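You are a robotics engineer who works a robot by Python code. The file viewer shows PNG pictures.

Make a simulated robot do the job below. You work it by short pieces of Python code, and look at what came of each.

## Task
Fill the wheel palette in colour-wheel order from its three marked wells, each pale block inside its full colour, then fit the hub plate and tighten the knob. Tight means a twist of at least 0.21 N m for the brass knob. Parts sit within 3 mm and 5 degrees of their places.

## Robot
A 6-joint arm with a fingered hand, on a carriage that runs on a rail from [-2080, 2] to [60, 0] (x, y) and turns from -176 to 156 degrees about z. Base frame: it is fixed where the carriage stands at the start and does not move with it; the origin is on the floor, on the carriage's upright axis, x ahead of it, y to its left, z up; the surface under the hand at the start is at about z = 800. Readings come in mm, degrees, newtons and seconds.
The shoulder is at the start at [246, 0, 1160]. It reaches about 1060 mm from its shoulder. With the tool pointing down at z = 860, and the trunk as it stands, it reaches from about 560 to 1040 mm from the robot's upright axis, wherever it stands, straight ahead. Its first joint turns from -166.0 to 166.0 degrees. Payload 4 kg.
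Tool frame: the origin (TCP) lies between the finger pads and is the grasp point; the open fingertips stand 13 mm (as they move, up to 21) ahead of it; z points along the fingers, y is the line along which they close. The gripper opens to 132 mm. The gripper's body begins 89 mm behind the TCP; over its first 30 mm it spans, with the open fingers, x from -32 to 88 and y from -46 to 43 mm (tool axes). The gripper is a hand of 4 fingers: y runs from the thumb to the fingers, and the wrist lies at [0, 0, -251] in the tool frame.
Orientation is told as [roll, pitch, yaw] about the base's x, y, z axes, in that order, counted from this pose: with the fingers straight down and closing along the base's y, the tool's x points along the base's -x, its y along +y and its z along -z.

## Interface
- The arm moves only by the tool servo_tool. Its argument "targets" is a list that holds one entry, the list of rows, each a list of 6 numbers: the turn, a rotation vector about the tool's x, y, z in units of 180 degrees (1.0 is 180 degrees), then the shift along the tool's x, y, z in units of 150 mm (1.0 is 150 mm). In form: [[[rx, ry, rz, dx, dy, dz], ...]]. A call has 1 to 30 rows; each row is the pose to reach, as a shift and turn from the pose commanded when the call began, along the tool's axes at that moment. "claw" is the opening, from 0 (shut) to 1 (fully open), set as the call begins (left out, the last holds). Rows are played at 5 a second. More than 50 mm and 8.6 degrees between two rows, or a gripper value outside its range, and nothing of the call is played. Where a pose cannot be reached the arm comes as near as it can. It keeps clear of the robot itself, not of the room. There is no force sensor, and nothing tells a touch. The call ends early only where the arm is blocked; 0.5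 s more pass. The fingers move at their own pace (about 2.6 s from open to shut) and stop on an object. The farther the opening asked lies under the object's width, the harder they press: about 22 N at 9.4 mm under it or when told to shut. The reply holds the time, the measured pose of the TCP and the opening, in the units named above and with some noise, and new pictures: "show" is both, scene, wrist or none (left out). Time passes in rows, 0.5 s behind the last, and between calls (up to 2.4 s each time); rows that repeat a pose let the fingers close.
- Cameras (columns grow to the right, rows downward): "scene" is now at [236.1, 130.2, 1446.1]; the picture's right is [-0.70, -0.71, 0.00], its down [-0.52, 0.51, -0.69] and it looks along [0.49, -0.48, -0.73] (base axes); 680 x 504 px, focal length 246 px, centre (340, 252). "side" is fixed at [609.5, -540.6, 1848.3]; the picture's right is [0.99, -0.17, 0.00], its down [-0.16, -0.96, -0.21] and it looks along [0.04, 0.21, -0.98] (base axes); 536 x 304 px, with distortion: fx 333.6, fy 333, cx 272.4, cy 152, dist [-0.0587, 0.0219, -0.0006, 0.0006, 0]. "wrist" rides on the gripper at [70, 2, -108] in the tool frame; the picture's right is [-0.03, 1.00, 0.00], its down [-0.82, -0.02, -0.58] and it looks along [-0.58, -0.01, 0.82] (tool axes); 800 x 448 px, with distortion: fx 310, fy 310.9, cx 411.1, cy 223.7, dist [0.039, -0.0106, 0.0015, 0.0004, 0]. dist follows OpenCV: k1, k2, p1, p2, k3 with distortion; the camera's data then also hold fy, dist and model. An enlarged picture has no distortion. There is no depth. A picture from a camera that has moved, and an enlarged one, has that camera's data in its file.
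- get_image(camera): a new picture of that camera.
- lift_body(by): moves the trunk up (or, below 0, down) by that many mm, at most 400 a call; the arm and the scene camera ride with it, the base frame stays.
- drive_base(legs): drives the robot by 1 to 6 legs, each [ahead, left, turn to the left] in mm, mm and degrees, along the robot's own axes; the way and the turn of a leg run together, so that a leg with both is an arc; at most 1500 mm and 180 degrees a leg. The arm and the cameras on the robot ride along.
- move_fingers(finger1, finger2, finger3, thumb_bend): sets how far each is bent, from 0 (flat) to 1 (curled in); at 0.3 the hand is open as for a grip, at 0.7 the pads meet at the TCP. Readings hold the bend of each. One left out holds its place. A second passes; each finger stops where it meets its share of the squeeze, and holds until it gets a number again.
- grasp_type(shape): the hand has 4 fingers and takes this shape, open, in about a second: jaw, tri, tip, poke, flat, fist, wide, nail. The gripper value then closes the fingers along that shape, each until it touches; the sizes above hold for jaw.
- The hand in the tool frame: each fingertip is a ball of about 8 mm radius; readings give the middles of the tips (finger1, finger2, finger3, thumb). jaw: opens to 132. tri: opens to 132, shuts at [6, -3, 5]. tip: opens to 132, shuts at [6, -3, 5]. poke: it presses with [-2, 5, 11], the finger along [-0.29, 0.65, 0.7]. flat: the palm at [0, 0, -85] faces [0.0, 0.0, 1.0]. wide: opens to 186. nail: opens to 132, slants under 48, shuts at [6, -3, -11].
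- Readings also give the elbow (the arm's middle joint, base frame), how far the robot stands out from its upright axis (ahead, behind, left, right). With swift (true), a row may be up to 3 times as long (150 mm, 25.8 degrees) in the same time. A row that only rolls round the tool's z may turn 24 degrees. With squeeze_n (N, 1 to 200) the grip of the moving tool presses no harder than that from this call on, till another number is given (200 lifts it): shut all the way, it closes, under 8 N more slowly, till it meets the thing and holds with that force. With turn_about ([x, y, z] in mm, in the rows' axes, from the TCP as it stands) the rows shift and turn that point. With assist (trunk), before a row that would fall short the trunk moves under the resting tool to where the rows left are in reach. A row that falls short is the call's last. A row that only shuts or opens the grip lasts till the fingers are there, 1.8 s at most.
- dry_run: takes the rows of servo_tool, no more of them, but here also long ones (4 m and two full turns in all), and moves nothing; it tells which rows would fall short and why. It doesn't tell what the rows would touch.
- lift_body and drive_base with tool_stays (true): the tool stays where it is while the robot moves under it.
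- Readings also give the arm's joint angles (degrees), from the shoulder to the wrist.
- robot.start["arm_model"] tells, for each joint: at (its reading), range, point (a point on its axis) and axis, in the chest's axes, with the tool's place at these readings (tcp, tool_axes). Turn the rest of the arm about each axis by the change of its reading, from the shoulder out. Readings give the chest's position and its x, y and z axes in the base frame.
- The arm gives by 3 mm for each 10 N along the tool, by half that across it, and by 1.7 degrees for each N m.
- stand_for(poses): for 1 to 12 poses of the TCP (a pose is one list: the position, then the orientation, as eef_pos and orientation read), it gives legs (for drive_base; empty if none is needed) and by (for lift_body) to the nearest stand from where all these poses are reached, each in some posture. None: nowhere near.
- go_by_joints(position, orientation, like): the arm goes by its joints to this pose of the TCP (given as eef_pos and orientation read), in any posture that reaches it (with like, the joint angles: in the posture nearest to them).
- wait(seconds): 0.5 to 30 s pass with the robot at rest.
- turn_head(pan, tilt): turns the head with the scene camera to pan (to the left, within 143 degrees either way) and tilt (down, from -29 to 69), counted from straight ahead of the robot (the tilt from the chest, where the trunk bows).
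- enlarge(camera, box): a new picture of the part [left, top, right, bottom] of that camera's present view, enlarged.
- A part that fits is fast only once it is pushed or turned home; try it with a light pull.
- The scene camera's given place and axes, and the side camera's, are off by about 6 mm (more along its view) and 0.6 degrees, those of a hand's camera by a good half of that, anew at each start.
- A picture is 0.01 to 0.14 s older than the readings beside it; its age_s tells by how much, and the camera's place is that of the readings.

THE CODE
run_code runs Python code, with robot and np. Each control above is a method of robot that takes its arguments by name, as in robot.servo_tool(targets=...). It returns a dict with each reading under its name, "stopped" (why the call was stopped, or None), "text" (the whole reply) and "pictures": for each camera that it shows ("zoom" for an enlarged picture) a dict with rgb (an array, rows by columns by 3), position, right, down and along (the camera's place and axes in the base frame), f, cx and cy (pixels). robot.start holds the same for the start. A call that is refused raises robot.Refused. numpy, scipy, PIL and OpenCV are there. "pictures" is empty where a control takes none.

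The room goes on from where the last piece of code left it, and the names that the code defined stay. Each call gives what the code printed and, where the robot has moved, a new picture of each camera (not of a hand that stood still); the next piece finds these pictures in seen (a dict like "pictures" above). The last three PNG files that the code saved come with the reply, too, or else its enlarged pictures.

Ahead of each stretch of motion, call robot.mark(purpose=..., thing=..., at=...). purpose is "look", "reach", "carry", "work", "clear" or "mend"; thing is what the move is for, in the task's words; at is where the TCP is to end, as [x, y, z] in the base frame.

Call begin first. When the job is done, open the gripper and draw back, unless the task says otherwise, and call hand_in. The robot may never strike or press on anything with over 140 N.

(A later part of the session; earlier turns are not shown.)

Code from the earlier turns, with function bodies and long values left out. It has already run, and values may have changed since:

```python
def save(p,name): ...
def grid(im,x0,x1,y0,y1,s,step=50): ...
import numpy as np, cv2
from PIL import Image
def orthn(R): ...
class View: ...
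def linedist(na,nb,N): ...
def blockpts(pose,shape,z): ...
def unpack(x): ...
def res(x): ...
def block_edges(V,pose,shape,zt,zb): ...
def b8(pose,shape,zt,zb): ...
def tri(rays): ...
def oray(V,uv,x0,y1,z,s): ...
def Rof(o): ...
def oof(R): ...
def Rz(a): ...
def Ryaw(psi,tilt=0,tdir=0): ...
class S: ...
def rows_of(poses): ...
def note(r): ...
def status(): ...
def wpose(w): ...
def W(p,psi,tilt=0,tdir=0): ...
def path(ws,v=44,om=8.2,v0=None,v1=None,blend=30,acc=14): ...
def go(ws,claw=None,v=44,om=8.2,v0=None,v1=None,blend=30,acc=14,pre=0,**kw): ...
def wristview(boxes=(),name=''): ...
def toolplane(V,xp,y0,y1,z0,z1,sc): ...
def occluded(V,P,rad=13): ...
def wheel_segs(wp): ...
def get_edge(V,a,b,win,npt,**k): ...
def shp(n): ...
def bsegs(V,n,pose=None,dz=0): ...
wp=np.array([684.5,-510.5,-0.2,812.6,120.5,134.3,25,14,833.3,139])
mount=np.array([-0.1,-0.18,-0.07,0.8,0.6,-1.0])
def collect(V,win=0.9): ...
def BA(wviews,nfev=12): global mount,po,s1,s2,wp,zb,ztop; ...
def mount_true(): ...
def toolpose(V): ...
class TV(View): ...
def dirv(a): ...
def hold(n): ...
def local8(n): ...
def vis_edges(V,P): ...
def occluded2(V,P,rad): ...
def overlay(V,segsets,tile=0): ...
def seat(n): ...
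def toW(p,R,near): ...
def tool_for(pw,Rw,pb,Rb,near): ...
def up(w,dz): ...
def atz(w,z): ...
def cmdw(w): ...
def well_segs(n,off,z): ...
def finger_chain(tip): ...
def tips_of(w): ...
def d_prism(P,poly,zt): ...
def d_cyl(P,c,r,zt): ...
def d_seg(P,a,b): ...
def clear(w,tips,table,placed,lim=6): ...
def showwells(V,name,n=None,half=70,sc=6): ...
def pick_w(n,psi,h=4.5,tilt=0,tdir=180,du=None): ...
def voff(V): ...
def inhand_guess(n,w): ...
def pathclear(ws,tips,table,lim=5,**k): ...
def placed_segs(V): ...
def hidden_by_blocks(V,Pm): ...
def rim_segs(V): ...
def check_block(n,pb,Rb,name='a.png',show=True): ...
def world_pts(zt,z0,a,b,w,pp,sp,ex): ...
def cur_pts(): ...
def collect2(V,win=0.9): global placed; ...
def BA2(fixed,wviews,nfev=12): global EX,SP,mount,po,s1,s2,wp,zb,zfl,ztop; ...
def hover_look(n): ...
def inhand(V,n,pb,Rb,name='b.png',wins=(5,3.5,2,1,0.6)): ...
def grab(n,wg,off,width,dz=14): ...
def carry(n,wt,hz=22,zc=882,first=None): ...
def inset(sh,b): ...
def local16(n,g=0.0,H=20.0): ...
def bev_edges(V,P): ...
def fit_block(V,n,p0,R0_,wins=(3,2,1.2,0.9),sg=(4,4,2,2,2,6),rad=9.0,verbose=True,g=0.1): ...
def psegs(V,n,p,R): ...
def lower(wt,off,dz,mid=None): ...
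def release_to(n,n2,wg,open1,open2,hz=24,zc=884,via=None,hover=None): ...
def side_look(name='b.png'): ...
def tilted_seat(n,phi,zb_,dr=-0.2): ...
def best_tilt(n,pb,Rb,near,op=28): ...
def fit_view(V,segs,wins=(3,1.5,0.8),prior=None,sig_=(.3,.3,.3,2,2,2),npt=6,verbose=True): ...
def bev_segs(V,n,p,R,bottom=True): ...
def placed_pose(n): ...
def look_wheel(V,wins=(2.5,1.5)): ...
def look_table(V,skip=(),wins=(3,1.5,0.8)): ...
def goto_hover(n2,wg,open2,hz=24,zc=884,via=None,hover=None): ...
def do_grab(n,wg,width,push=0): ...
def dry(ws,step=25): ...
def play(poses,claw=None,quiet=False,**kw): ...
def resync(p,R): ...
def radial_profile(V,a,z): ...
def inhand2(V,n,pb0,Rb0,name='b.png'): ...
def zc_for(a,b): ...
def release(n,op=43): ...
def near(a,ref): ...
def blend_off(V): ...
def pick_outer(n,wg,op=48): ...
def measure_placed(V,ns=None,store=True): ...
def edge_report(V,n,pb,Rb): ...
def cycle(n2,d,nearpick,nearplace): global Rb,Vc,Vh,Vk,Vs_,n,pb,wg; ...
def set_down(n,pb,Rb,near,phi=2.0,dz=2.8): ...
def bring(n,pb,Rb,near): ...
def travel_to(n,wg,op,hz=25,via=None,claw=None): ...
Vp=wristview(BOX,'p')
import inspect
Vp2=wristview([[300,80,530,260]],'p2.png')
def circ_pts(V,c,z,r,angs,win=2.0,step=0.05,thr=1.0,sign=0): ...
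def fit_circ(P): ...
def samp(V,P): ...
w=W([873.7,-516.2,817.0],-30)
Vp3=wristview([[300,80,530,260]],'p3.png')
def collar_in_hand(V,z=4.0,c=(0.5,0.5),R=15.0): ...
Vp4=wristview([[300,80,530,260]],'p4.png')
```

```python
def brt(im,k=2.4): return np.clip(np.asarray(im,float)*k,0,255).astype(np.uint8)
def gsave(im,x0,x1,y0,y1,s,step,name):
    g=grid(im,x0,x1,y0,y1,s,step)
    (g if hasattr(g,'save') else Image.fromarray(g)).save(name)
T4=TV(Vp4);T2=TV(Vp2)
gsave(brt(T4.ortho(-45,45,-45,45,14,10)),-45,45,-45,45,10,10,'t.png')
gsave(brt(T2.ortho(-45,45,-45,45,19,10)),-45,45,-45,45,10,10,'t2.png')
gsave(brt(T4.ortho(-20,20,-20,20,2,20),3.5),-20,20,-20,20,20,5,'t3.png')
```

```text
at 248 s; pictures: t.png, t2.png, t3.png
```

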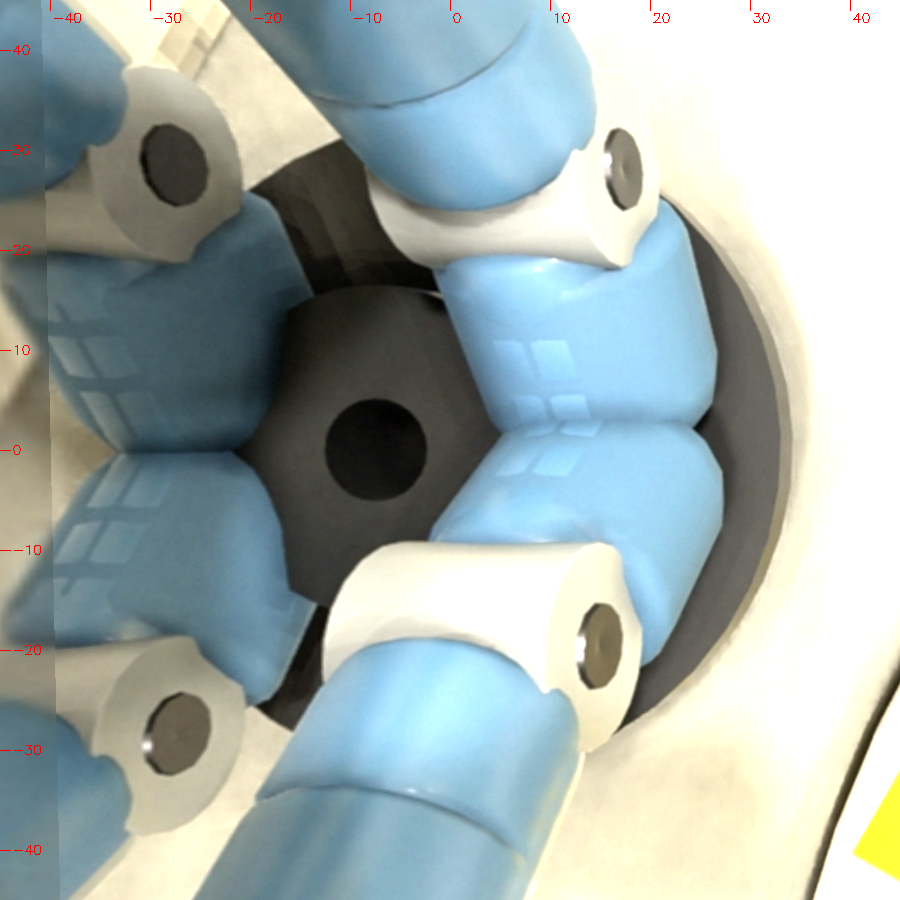

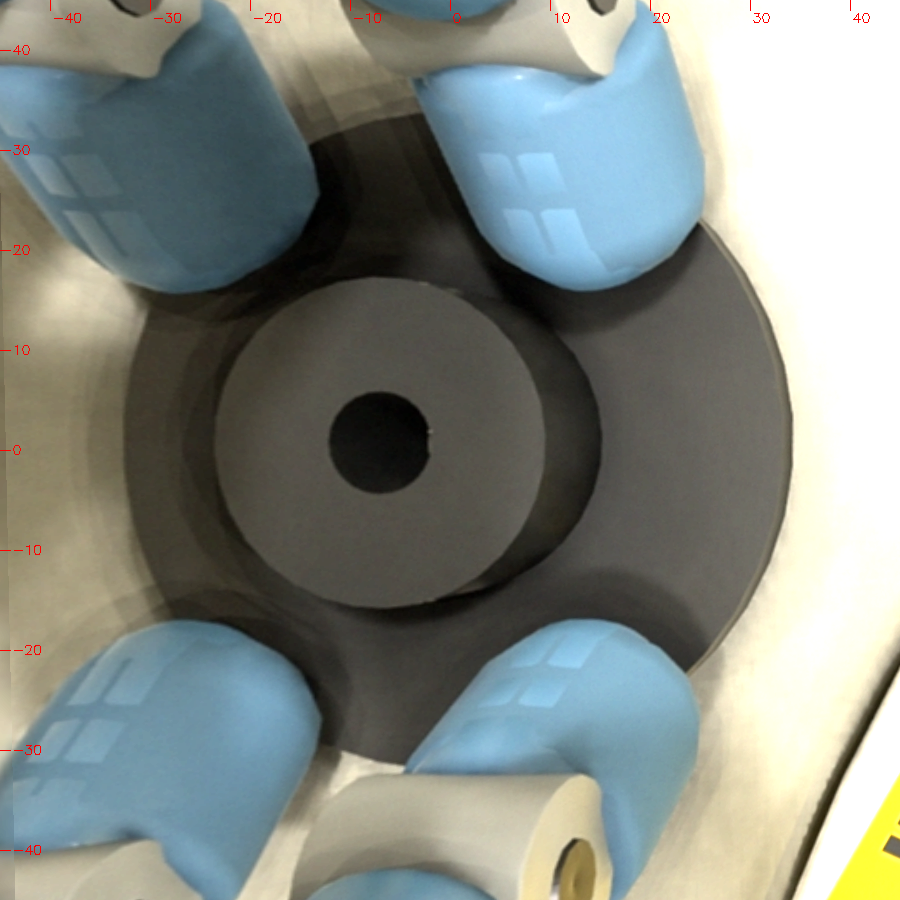

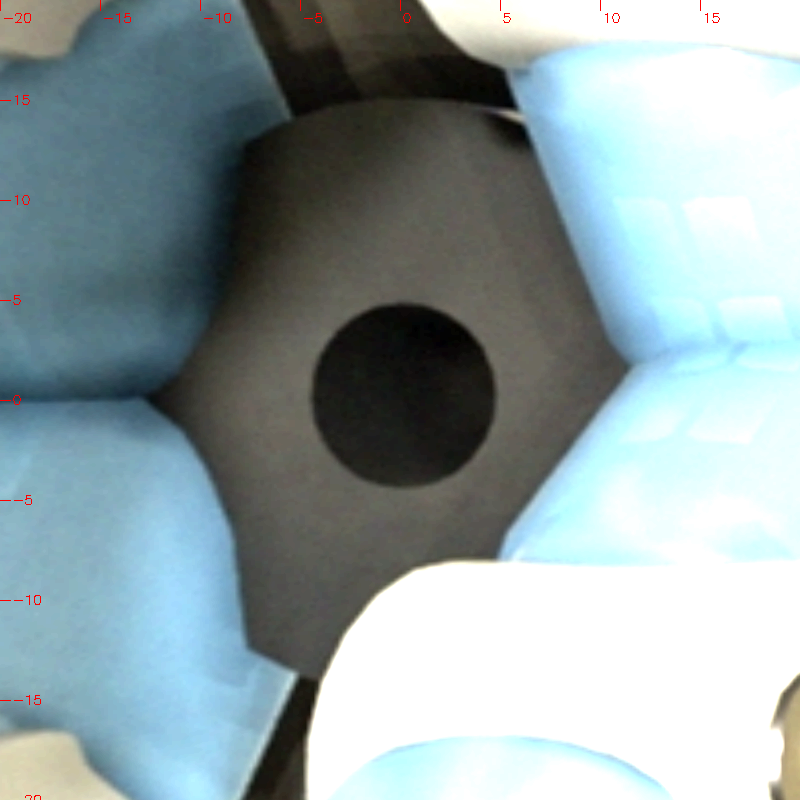

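```python
hub=np.array(wp[:2],float); print(hub)
ws=[W([866,-516,872],-30),W([790,-514,888],-36),W([hub[0]+0.2,hub[1]+0.2,884],-45)]
print(dry(ws))
go(ws,v=34,v0=14,v1=8)
print(S.r['eef_pos'],S.r['width'],S.r['fingertips'])
Vh=wristview([[300,80,530,260]],'h.png'); Vh.corr=mount.copy(); _=look_wheel(Vh)
print('off',Vh.off,'tool',toolpose(Vh)[0])
ch=collar_in_hand(Vh,2.0,(0.2,0.2))
```

```text
[ 684.032 -511.731]
every row is in reach
fingertips at the last pose, as now bent (base frame): [[677.0, -493.0, 881.0], [702.0, -519.0, 881.0], [694.0, -526.0, 881.0], [669.0, -497.0, 882.0]]
{'stopped': None, 'text': 'every row is in reach\nfingertips at the last pose, as now bent (base frame): [[677.0, -493.0, 881.0], [702.0, -519.0, 881.0], [694.0, -526.0, 881.0], [669.0, -497.0, 882.0]]', 'every row is in reach': '', 'fingertips at the last pose, as now bent (base frame)': [[677.0, -493.0, 881.0], [702.0, -519.0, 881.0], [694.0, -526.0, 881.0], [669.0, -497.0, 882.0]], 'pictures': {}}
t 250.3 pos [684.2, -511.7, 884.3] ori [-0.1, -0.3, -45.1] | meas-cmd [-0.  -0.2  0.3] [-0.28 -0.14 -0.1 ] w 1.9 J [9.2, 45.0, 0.0, 102.4, -0.2, 32.3, -86.5]  
[684.2, -511.7, 884.3] 1.9 [[18.5, 5.9, 2.9], [-17.4, 6.2, 3.1], [-18.1, -5.4, 2.6], [19.4, -1.9, 2.3]]
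h.png corr-prior [ 0.02 -0.04 -0.01 -0.24 -0.29 -0.34] sd [0.27 0.24 0.2 ] n 237 med 0.26
h.png corr-prior [ 0.02 -0.04 -0.   -0.4  -0.31 -0.51] sd [0.25 0.23 0.15] n 171 med 0.21
vision-cmd [-0.409  0.619  0.786 -0.112]
off [-0.409  0.619  0.786 -0.112  0.     0.   ] tool [ 683.823 -510.912  884.786]
hole [0.086 0.09  4.613] 0.016 -> [0.062 0.089 2.038]  collar [ 0.198  0.01  15.014] 0.183 35 -> [0.264 0.012 1.933]
at 250 s; pictures: scene, wrist, side, 1283_zoom.png
```

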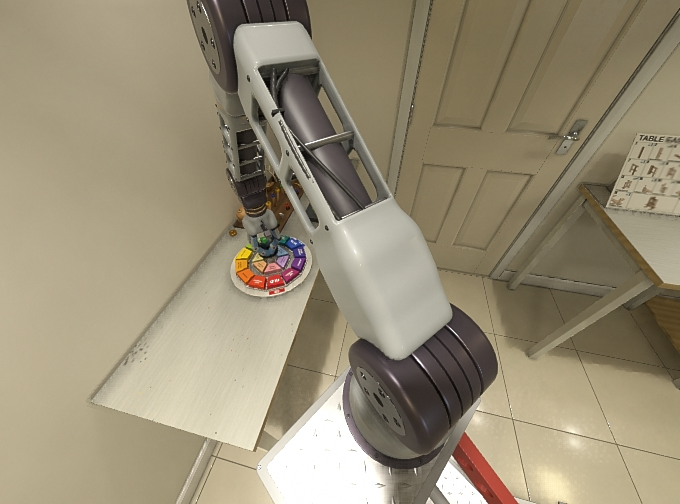

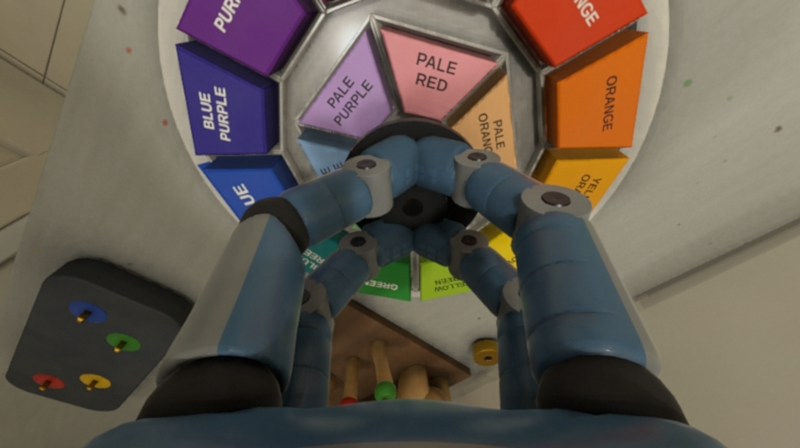

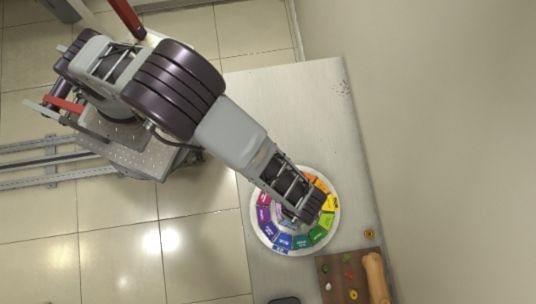

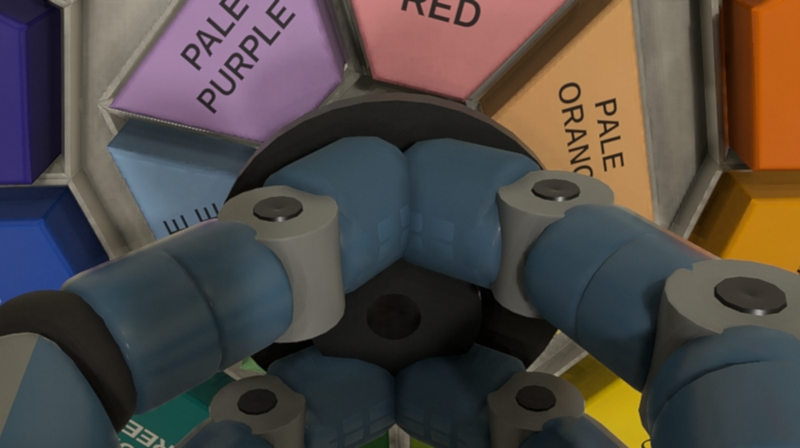

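```python
def hole_world(V,c):
    p,R=toolpose(V)[:2]
    return p+R@c
print(hole_world(Vh,np.array([0.15,0.05,17.])))
e=hub-hole_world(Vh,np.array([0.15,0.05,17.]))[:2]
w=S.w.copy(); w[:2]+=e; w[2]=879.0
go([w],v=6)
Vh2=wristview([[300,80,530,260]],'h2.png'); Vh2.corr=mount.copy(); _=look_wheel(Vh2)
ch=collar_in_hand(Vh2,2.0,(0.2,0.2))
print(hole_world(Vh2,np.array([0.15,0.05,17.])), hub)
```

```text
[ 683.798 -510.845  867.785]
t 250.8 pos [685.0, -511.2, 879.2] ori [-0.1, -0.2, -45.1] | meas-cmd [0.5 1.2 0.2] [-0.21 -0.07 -0.1 ] w 1.9 J [9.1, 45.7, 0.0, 102.0, -0.3, 32.1, -86.5]  
h2.png corr-prior [ 0.01 -0.04  0.01  0.12 -0.15  1.36] sd [0.26 0.24 0.19] n 235 med 0.22
h2.png corr-prior [ 0.   -0.03  0.    0.09 -0.23  1.26] sd [0.24 0.22 0.15] n 180 med 0.2
vision-cmd [ 0.671  0.692  0.734 -0.014]
hole [0.087 0.08  4.611] 0.013 -> [0.031 0.078 2.088]  collar [ 0.496  0.013 15.023] 0.158 35 -> [0.604 0.016 1.916]
[ 685.067 -511.648  862.733] [ 684.032 -511.731]
at 251 s; pictures: scene, wrist, side, 1287_zoom.png
```

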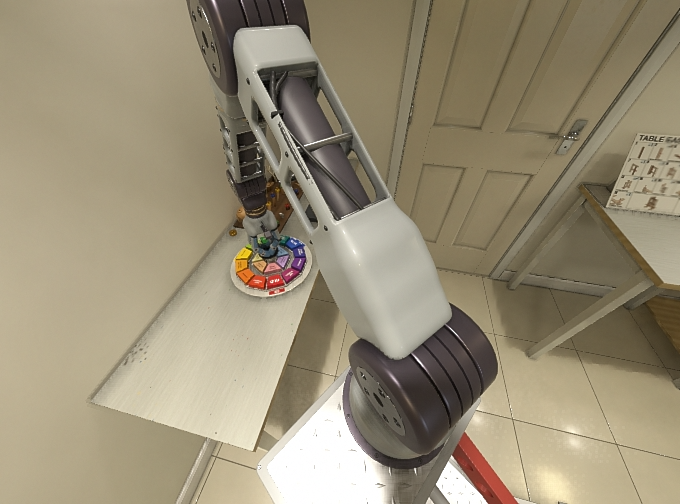

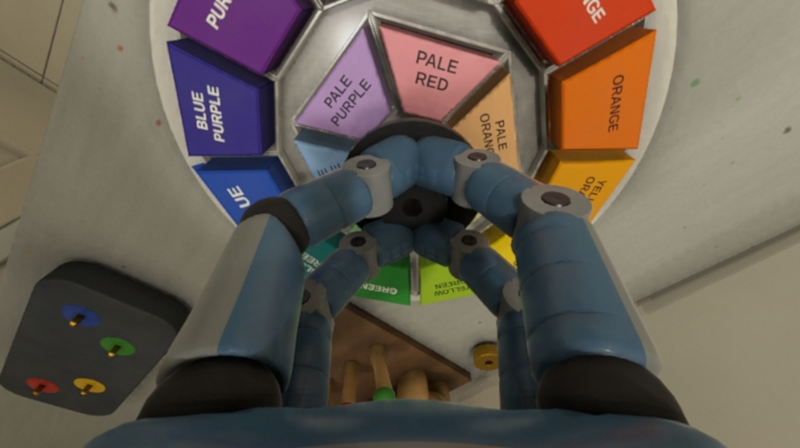

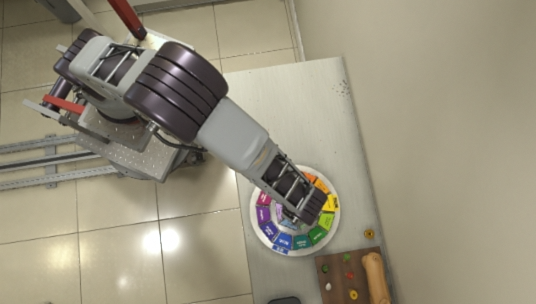

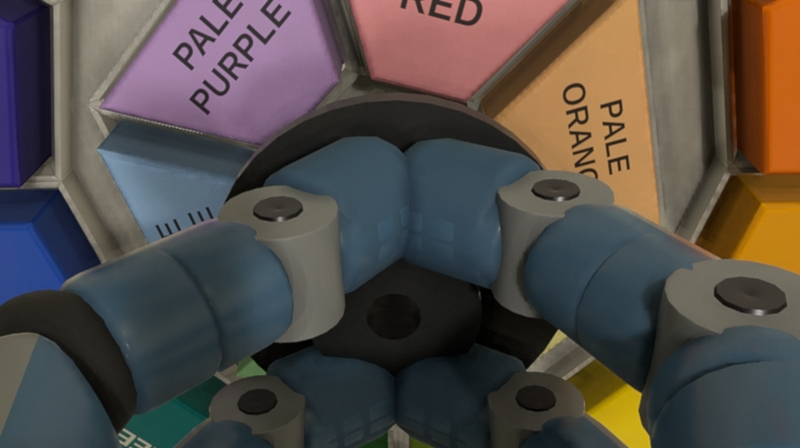

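```python
w0=S.w.copy(); w0[0]-=0.9; w0[1]-=0.05
seq=[atz(w0,878.5),atz(w0,877.5),atz(w0,875.5),atz(w0,873)]
play([wpose(w) for w in seq]); S.w=seq[-1].copy()
Vh3=wristview([[300,80,530,260]],'h3.png'); Vh3.corr=mount.copy(); _=look_wheel(Vh3)
ch=collar_in_hand(Vh3,2.0,(0.2,0.2))
print(hole_world(Vh3,np.array([0.15,0.05,17.])), hub, S.r['fingertips'])
```

```text
t 252.0 pos [684.2, -510.7, 874.4] ori [-0.1, -0.2, -45.1] | meas-cmd [0.6 1.8 1.4] [-0.21 -0.07 -0.1 ] w 1.9 J [9.1, 46.2, 0.0, 102.1, -0.3, 31.5, -86.5]  
h3.png corr-prior [ 0.03 -0.02 -0.04 -0.23  0.19 -0.37] sd [0.26 0.23 0.19] n 231 med 0.22
h3.png corr-prior [ 0.03 -0.01 -0.02 -0.34  0.1  -0.55] sd [0.24 0.21 0.14] n 165 med 0.18
vision-cmd [ 0.548  1.666  1.231 -0.049]
hole [0.045 0.078 4.578] 0.03 -> [-0.529  0.063  2.904]  collar [-0.526  0.01  15.126] 0.25 36 -> [0.071 0.026 1.965]
[ 684.052 -510.726  857.23 ] [ 684.032 -511.731] [[18.5, 5.9, 2.9], [-17.4, 6.2, 3.1], [-18.1, -5.4, 2.6], [19.4, -1.9, 2.3]]
at 252 s; pictures: scene, wrist, side, 1291_zoom.png
```

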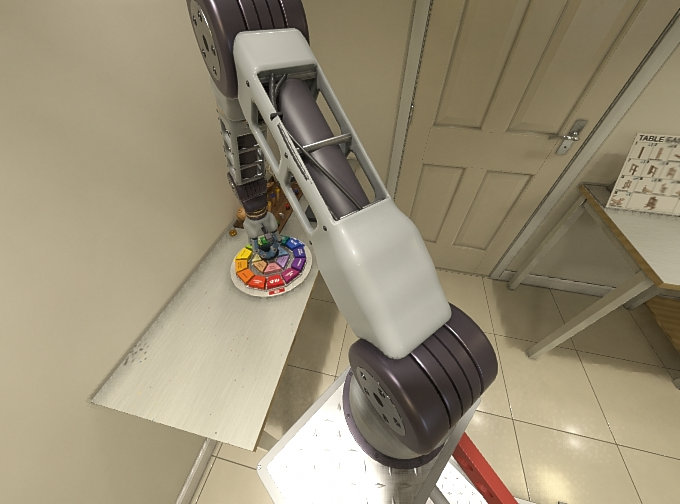

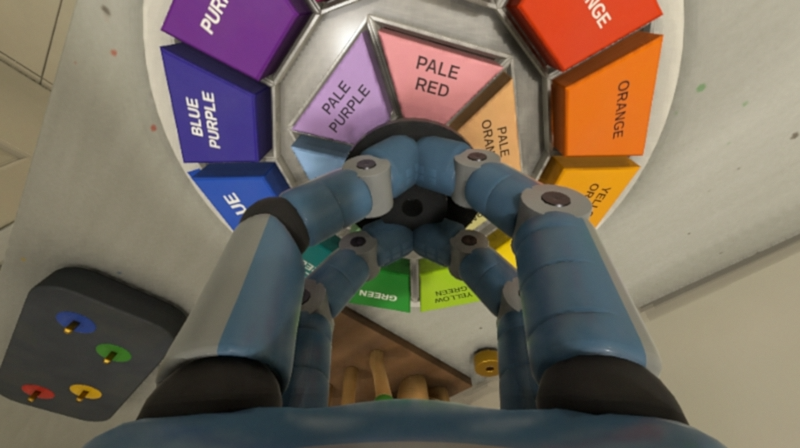

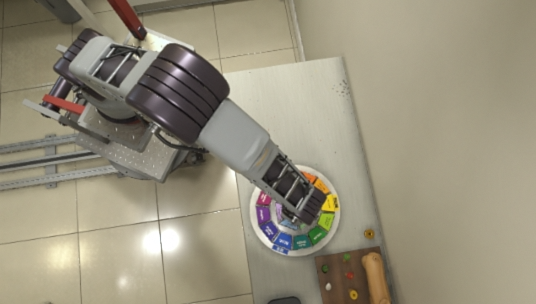

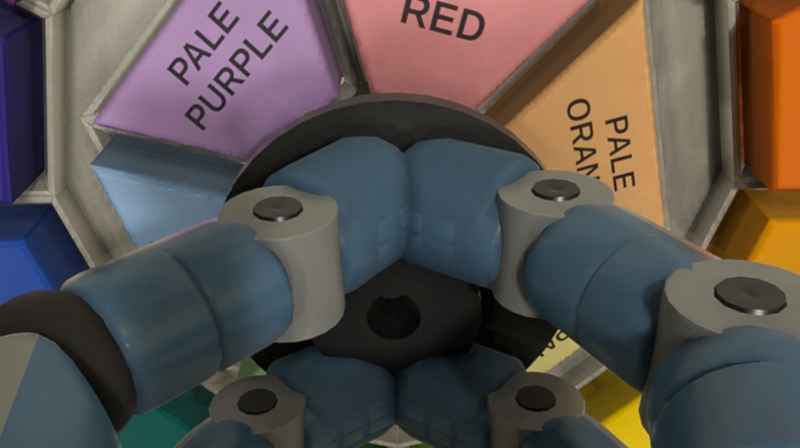

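```python
w=S.w.copy(); w[1]-=0.7; w[2]=849.5
go([w],v=7,v1=3)
Vh4=wristview([[300,80,530,260]],'h4.png'); Vh4.corr=mount.copy(); _=look_wheel(Vh4)
print(hole_world(Vh4,np.array([0.15,0.05,17.])), hub, S.r['fingertips'])
```

```text
t 253.1 pos [683.3, -512.3, 850.8] ori [-0.1, -0.2, -45.1] | meas-cmd [-0.3  0.9  1.3] [-0.21 -0.07 -0.1 ] w 1.9 J [9.3, 48.7, 0.0, 101.7, -0.3, 29.4, -86.6]  
h4.png corr-prior [ 0.07 -0.03  0.01  0.43  0.52 -0.14] sd [0.24 0.21 0.18] n 225 med 0.22
h4.png corr-prior [ 0.08 -0.02  0.03  0.28  0.5  -0.33] sd [0.22 0.19 0.13] n 165 med 0.19
vision-cmd [0.453 1.155 1.407 0.076]
[ 683.978 -511.957  833.906] [ 684.032 -511.731] [[18.5, 5.9, 2.9], [-17.4, 6.2, 3.1], [-18.1, -5.4, 2.6], [19.4, -1.9, 2.3]]
at 253 s; pictures: scene, wrist, side, 1295_zoom.png
```

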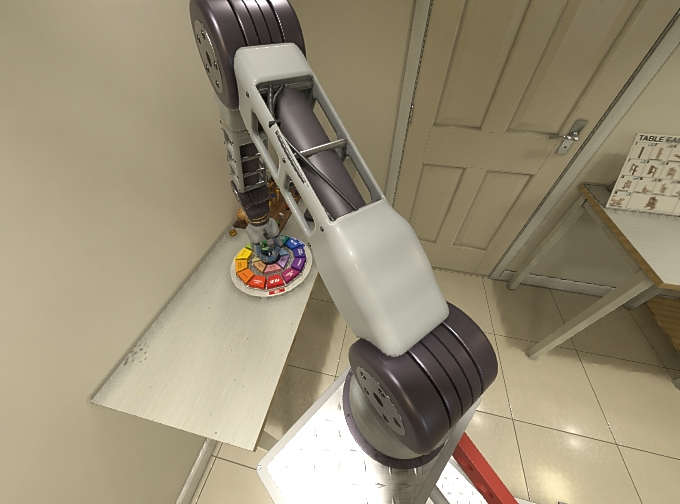

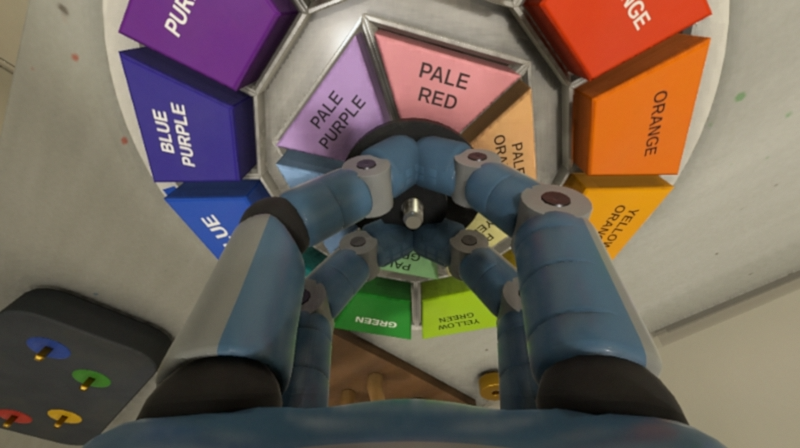

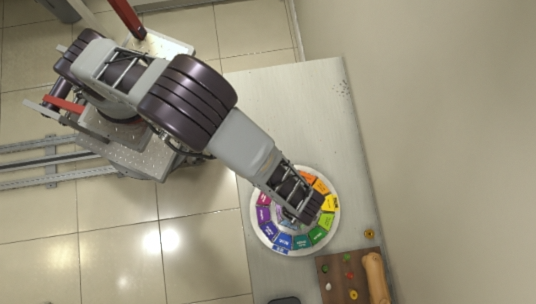

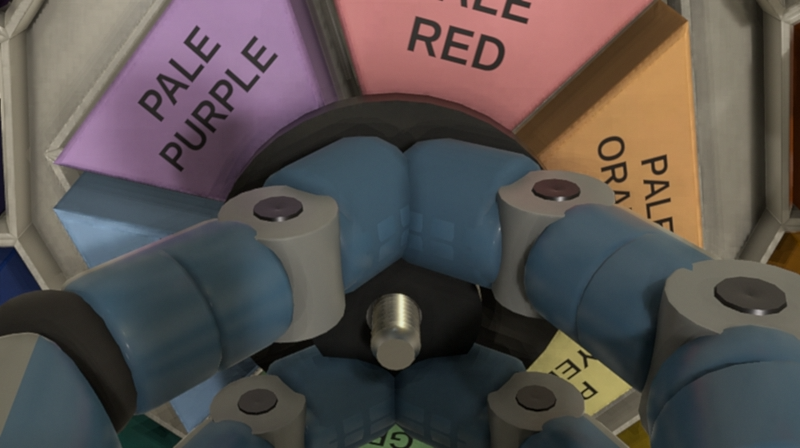

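```python
w=atz(S.w,847.6)
play([wpose(w)]); S.w=w.copy()
robot.mark(purpose='clear',thing='hub plate',at=[hub[0],hub[1],885])
seq=[atz(w,848.5),atz(w,849.5),atz(w,850.5),atz(w,856),atz(w,868),atz(w,880),atz(w,886)]
play([wpose(x) for x in seq],claw=0.34); S.w=seq[-1].copy()
Vh5=wristview([[300,80,530,260],[430,290,560,400]],'h5.png'); Vh5.corr=mount.copy(); _=look_wheel(Vh5)
```

```text
t 253.5 pos [683.3, -512.3, 850.7] ori [-0.1, -0.3, -45.1] | meas-cmd [-0.3  0.9  3.1] [-0.28 -0.14 -0.1 ] w 1.9 J [9.3, 48.8, 0.0, 101.6, -0.3, 29.3, -86.6]  
t 255.9 pos [683.9, -511.7, 885.7] ori [-0.1, -0.2, -45.1] | meas-cmd [ 0.3  1.5 -0.3] [-0.21 -0.07 -0.1 ] w 43.4 J [9.3, 45.0, 0.0, 102.1, -0.3, 32.7, -86.7]  
h5.png corr-prior [ 0.02 -0.01 -0.07 -0.06 -0.16 -0.58] sd [0.27 0.25 0.2 ] n 267 med 0.26
h5.png corr-prior [ 0.02 -0.01 -0.09 -0.03 -0.19 -0.72] sd [0.25 0.23 0.15] n 199 med 0.22
vision-cmd [-0.174  0.891 -0.441 -0.072]
at 256 s; pictures: scene, wrist, side, 1300_zoom.png, 1301_zoom.png
```

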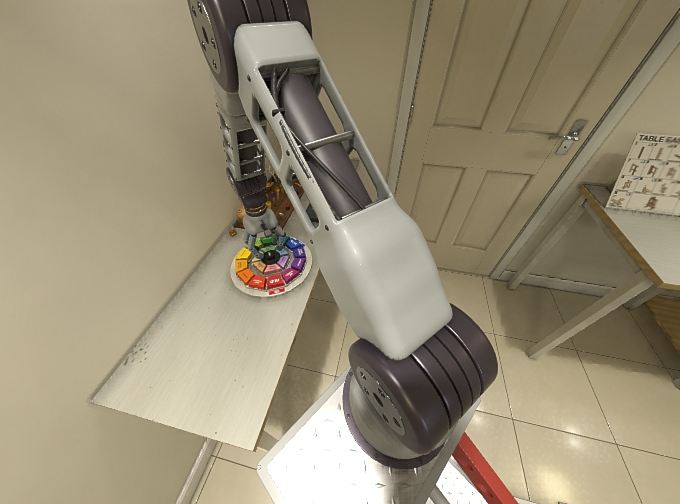

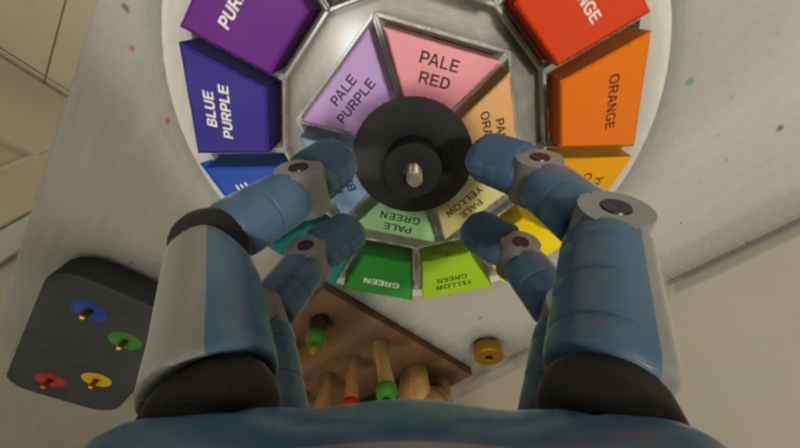

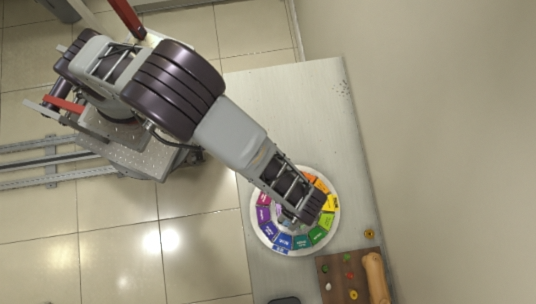

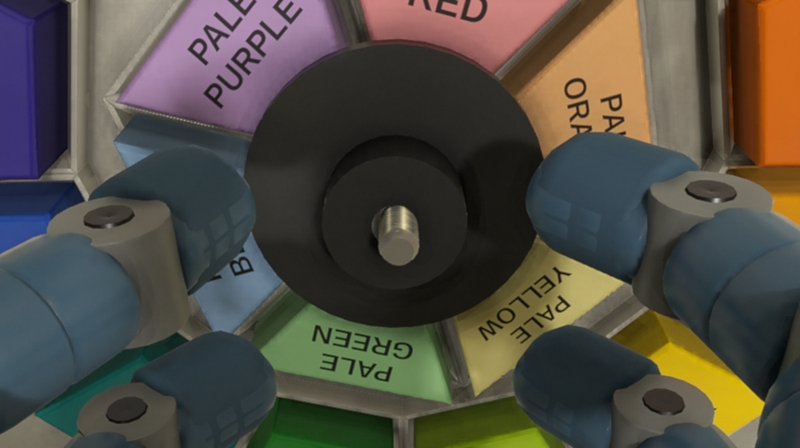

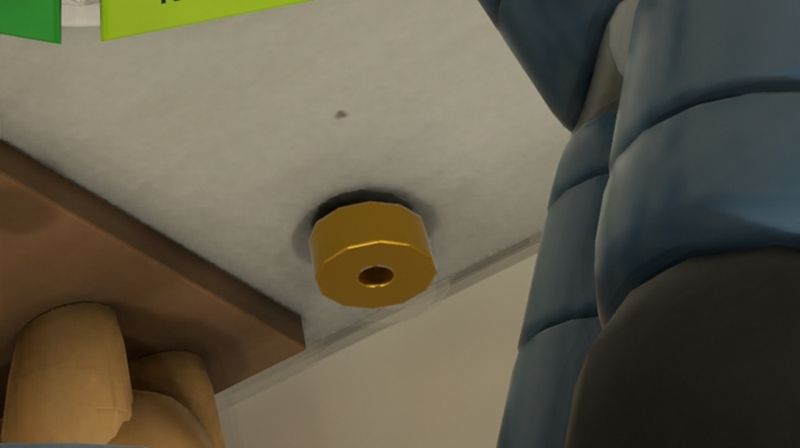

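```python
def circ_world(V,c,z,r,R,angs=range(0,360,6),win=1.2,sign=0):
    c=np.array(c,float)
    for it in range(2):
        P=circ_pts(V,c,z,r,angs,win=win,sign=sign); q,e,n=fit_circ(P); c=q[:2]; r=q[2]
    cam=V.pose()[1]
    ctr=cam+(np.r_[q[:2],z]-cam)*R/q[2]
    return q,e,n,ctr
print('collar',circ_world(Vh5,hub,848,15,15,sign=-1))
print('flange far side',circ_world(Vh5,hub,836.5,32.7,32.7,angs=list(range(-100,11,4)),sign=0))
gsave(brt(Vh5.ortho(644,724,-552,-472,848,10),2.2),644,724,-552,-472,10,10,'t.png')
gsave(brt(Vh5.ortho(674,694,-522,-502,861,40),1.5),674,694,-522,-502,40,2,'t2.png')
gsave(brt(Vh5.ortho(860,940,-670,-590,813.3,10),1.5),860,940,-670,-590,10,10,'t3.png')
```

```text
collar (array([ 683.724, -512.404,   15.073]), np.float64(0.04550063585459441), 60, array([ 683.486, -512.152,  848.71 ]))
flange far side (array([ 683.547, -512.25 ,   32.947]), np.float64(0.010350698065323627), 28, array([ 683.178, -511.86 ,  837.689]))
at 256 s; pictures: t.png, t2.png, t3.png
```

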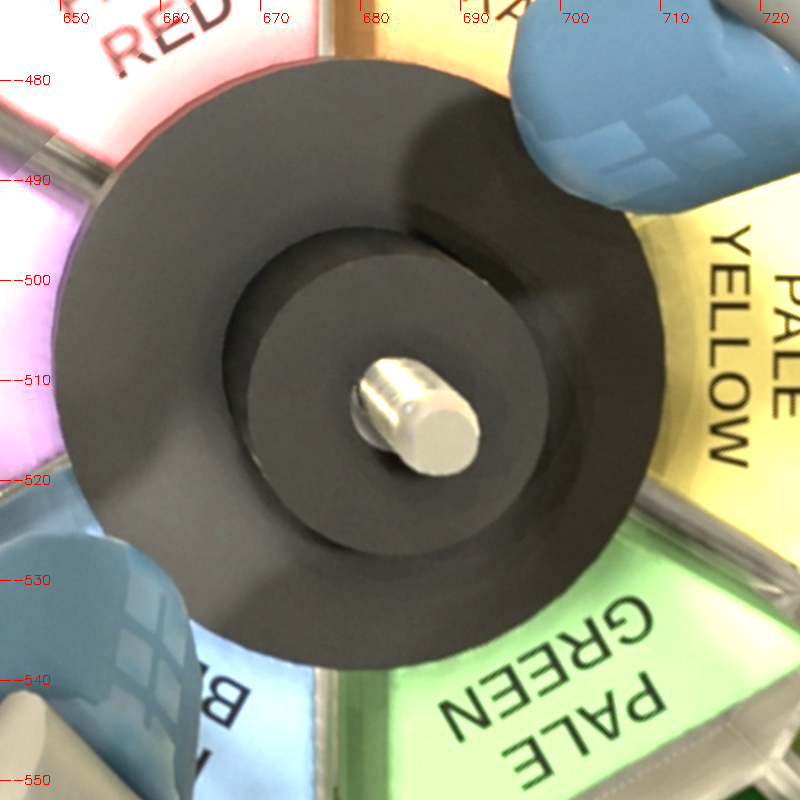

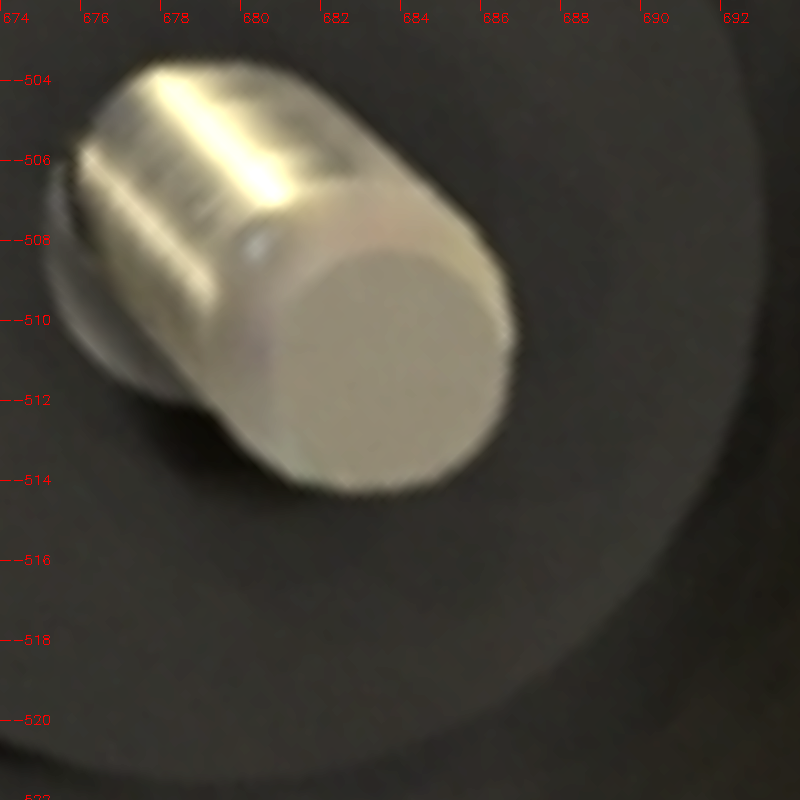

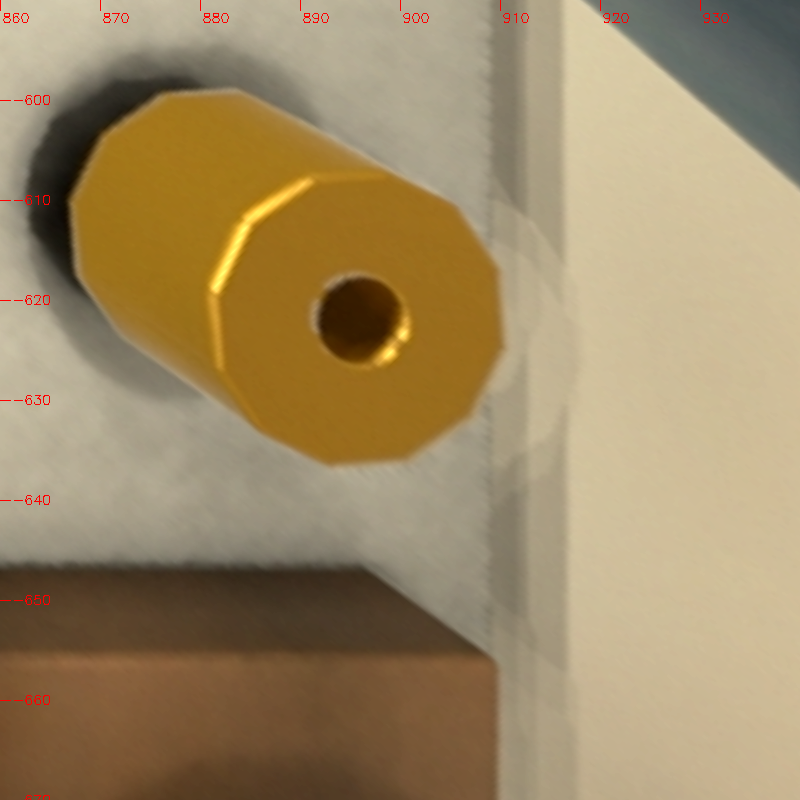

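```python
ra=robot.enlarge(camera='side',box=[300,205,440,304]); save(ra['pictures']['zoom'],'a1.png')
rb=robot.enlarge(camera='scene',box=[210,140,350,250]); save(rb['pictures']['zoom'],'a2.png')
rc=robot.enlarge(camera='wrist',box=[270,280,530,425]); save(rc['pictures']['zoom'],'a3.png')
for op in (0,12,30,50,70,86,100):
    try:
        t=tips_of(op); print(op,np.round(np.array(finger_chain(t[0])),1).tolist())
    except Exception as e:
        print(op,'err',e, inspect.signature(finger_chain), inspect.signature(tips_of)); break
```

```text
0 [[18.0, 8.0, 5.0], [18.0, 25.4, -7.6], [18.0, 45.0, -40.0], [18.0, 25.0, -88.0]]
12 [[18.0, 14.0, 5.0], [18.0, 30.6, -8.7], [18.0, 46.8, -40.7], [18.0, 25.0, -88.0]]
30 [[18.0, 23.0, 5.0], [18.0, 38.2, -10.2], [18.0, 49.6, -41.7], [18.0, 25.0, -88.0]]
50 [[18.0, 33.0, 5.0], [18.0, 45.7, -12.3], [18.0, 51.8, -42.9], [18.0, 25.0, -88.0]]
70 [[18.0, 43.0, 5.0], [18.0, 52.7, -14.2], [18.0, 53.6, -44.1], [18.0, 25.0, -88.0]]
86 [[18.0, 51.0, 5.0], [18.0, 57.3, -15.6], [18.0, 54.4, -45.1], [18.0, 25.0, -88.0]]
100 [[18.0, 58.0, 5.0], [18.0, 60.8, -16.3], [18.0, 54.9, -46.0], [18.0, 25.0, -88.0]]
at 256 s; pictures: a1.png, a2.png, a3.png
```

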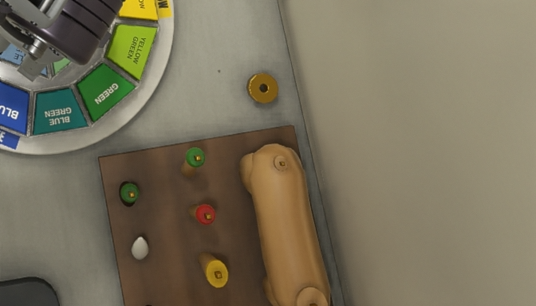

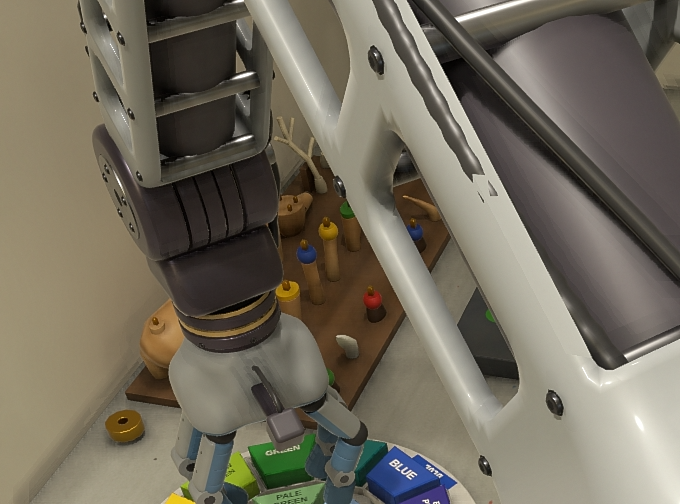

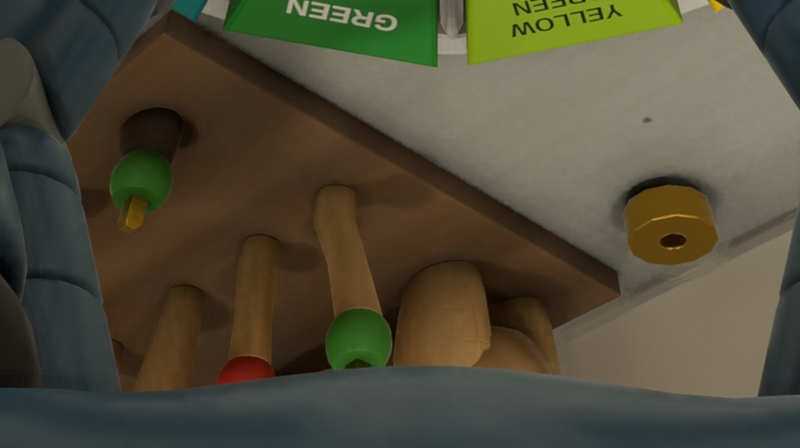

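```python
def pray(p,u,v):
    d=np.array(p['right'])*(u-p['cx'])/p['f']+np.array(p['down'])*(v-p['cy'])/p['f']+np.array(p['along'])
    return np.array(p['position'],float),d/np.linalg.norm(d)
def tri2(rs):
    A=np.zeros((3,3));b=np.zeros(3)
    for o,d in rs:
        M=np.eye(3)-np.outer(d,d);A+=M;b+=M@o
    X=np.linalg.solve(A,b)
    return X,[round(float(np.linalg.norm(np.cross(X-o,d))),1) for o,d in rs]
A=ra['pictures']['zoom'];B=rb['pictures']['zoom'];C=rc['pictures']['zoom']
print(A['rgb'].shape,B['rgb'].shape)
kn=tri2([pray(A,263,88),pray(B,123,419)]);print('knob',kn)
print('pin',tri2([pray(A,283,163),pray(B,156,317)]))
print('yellow',tri2([pray(A,219,275),pray(B,287,282)]))
print('green peg',tri2([pray(A,195,157),pray(C,358,338)]), 'knob',tri2([pray(A,263,88),pray(C,673,240)]))
def onz(r,z): o,d=r; return o+d*(z-o[2])/d[2]
for z in (860,880,900):
    print(z,'body front',onz(pray(A,272,143),z),onz(pray(A,243,160),z),onz(pray(A,298,160),z))
print('knob by side',onz(pray(A,263,88),813.3))
```

```text
(306, 536, 3) (504, 680, 3)
knob (array([ 892.716, -622.723,  806.263]), [5.3, 5.3])
pin (array([ 878.401, -688.457,  866.896]), [5.8, 5.8])
yellow (array([ 800.815, -777.43 ,  853.147]), [4.7, 4.7])
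green peg (array([ 803.097, -667.908,  859.813]), [1.2, 1.2]) knob (array([ 894.682, -620.173,  813.28 ]), [1.1, 1.1])
860 body front [ 879.255 -666.911  860.   ] [ 848.489 -677.452  860.   ] [ 900.064 -686.172  860.   ]
880 body front [ 873.796 -664.355  880.   ] [ 843.653 -674.683  880.   ] [ 894.184 -683.226  880.   ]
900 body front [ 868.337 -661.799  900.   ] [ 838.816 -671.913  900.   ] [ 888.304 -680.28   900.   ]
knob by side [ 895.315 -619.305  813.3  ]
at 256 s; pictures: none, as the robot has not moved
```

```python
robot.mark(purpose='reach',thing='brass knob',at=[862,-622,818])
ws=[W([780,-570,898],-70),W([858,-620,886],-90),W([861,-621.8,846],-90)]
d=dry(ws+[W([862,-621.8,816],-90)])
go(ws,claw=88/132,v=36,v1=10)
print(S.r['fingertips'])
Vk=wristview([[330,80,630,248]],'k.png'); Vk.corr=mount.copy(); _=look_wheel(Vk)
```

```text
every row is in reach
fingertips at the last pose, as now bent (base frame): [[892.0, -603.0, 811.0], [892.0, -639.0, 811.0], [832.0, -639.0, 811.0], [832.0, -603.0, 811.0]]
t 258.3 pos [861.4, -621.7, 846.4] ori [-0.2, -0.3, -90.0] | meas-cmd [0.4 0.1 0.4] [-0.3  0.2 -0. ] w 86.3 J [6.5, 74.7, 0.0, 42.2, -0.3, 63.1, -39.0]  
[[17.7, 51.9, 6.4], [-17.5, 51.7, 5.4], [-17.4, -51.8, 5.7], [18.9, -51.7, 5.1]]
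k.png corr-prior [-0.03  0.   -0.02  0.4   0.98  0.26] sd [0.55 0.34 0.55] n 64 med 0.17
k.png corr-prior [-0.03 -0.   -0.02  0.67  1.14  0.1 ] sd [0.49 0.32 0.49] n 44 med 0.09
vision-cmd [ 0.787 -0.776  1.594  0.102]
at 258 s; pictures: scene, wrist, side, 1309_zoom.png
```

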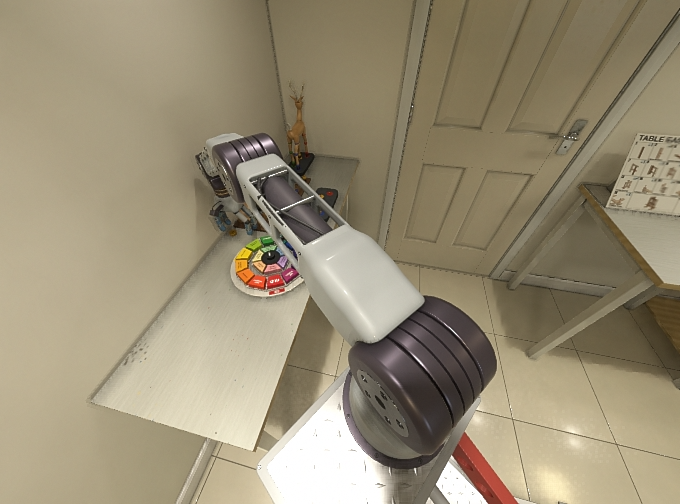

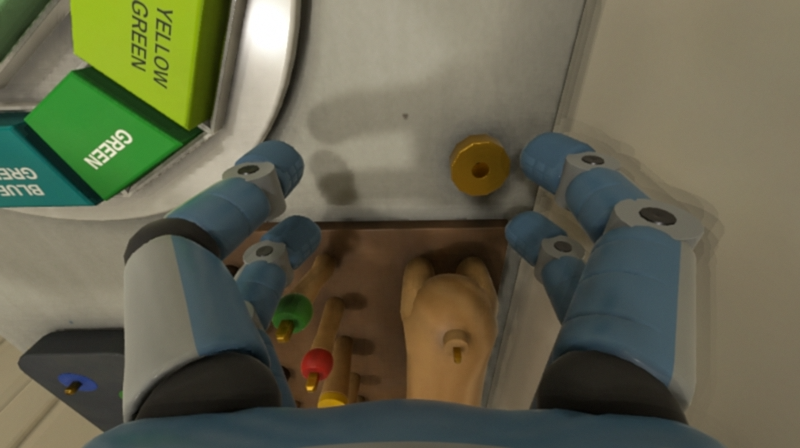

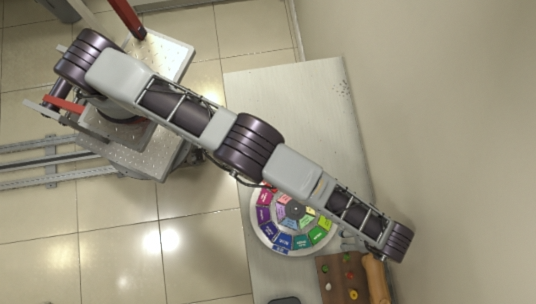

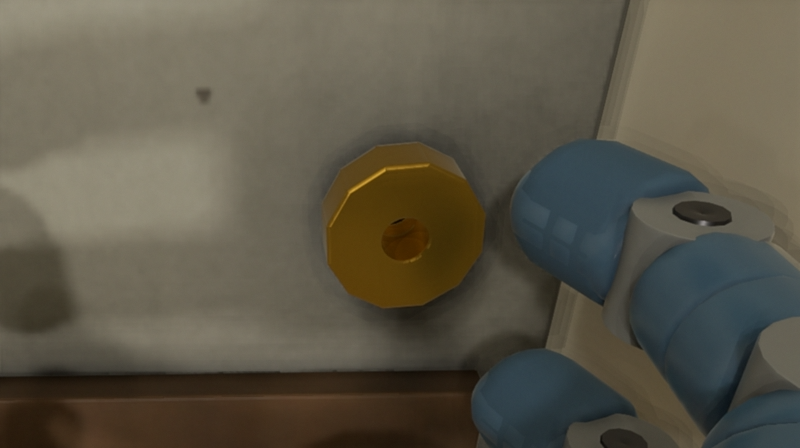

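```python
print(toolpose(Vk)[0])
gsave(brt(Vk.ortho(866,946,-662,-582,813.3,10),1.6),866,946,-662,-582,10,10,'t3.png')
gsave(brt(Vk.ortho(780,960,-680,-560,799.4,5),1.4),780,960,-680,-560,5,10,'t2.png')
```

```text
[ 861.787 -622.576  847.594]
at 258 s; pictures: t3.png, t2.png
```

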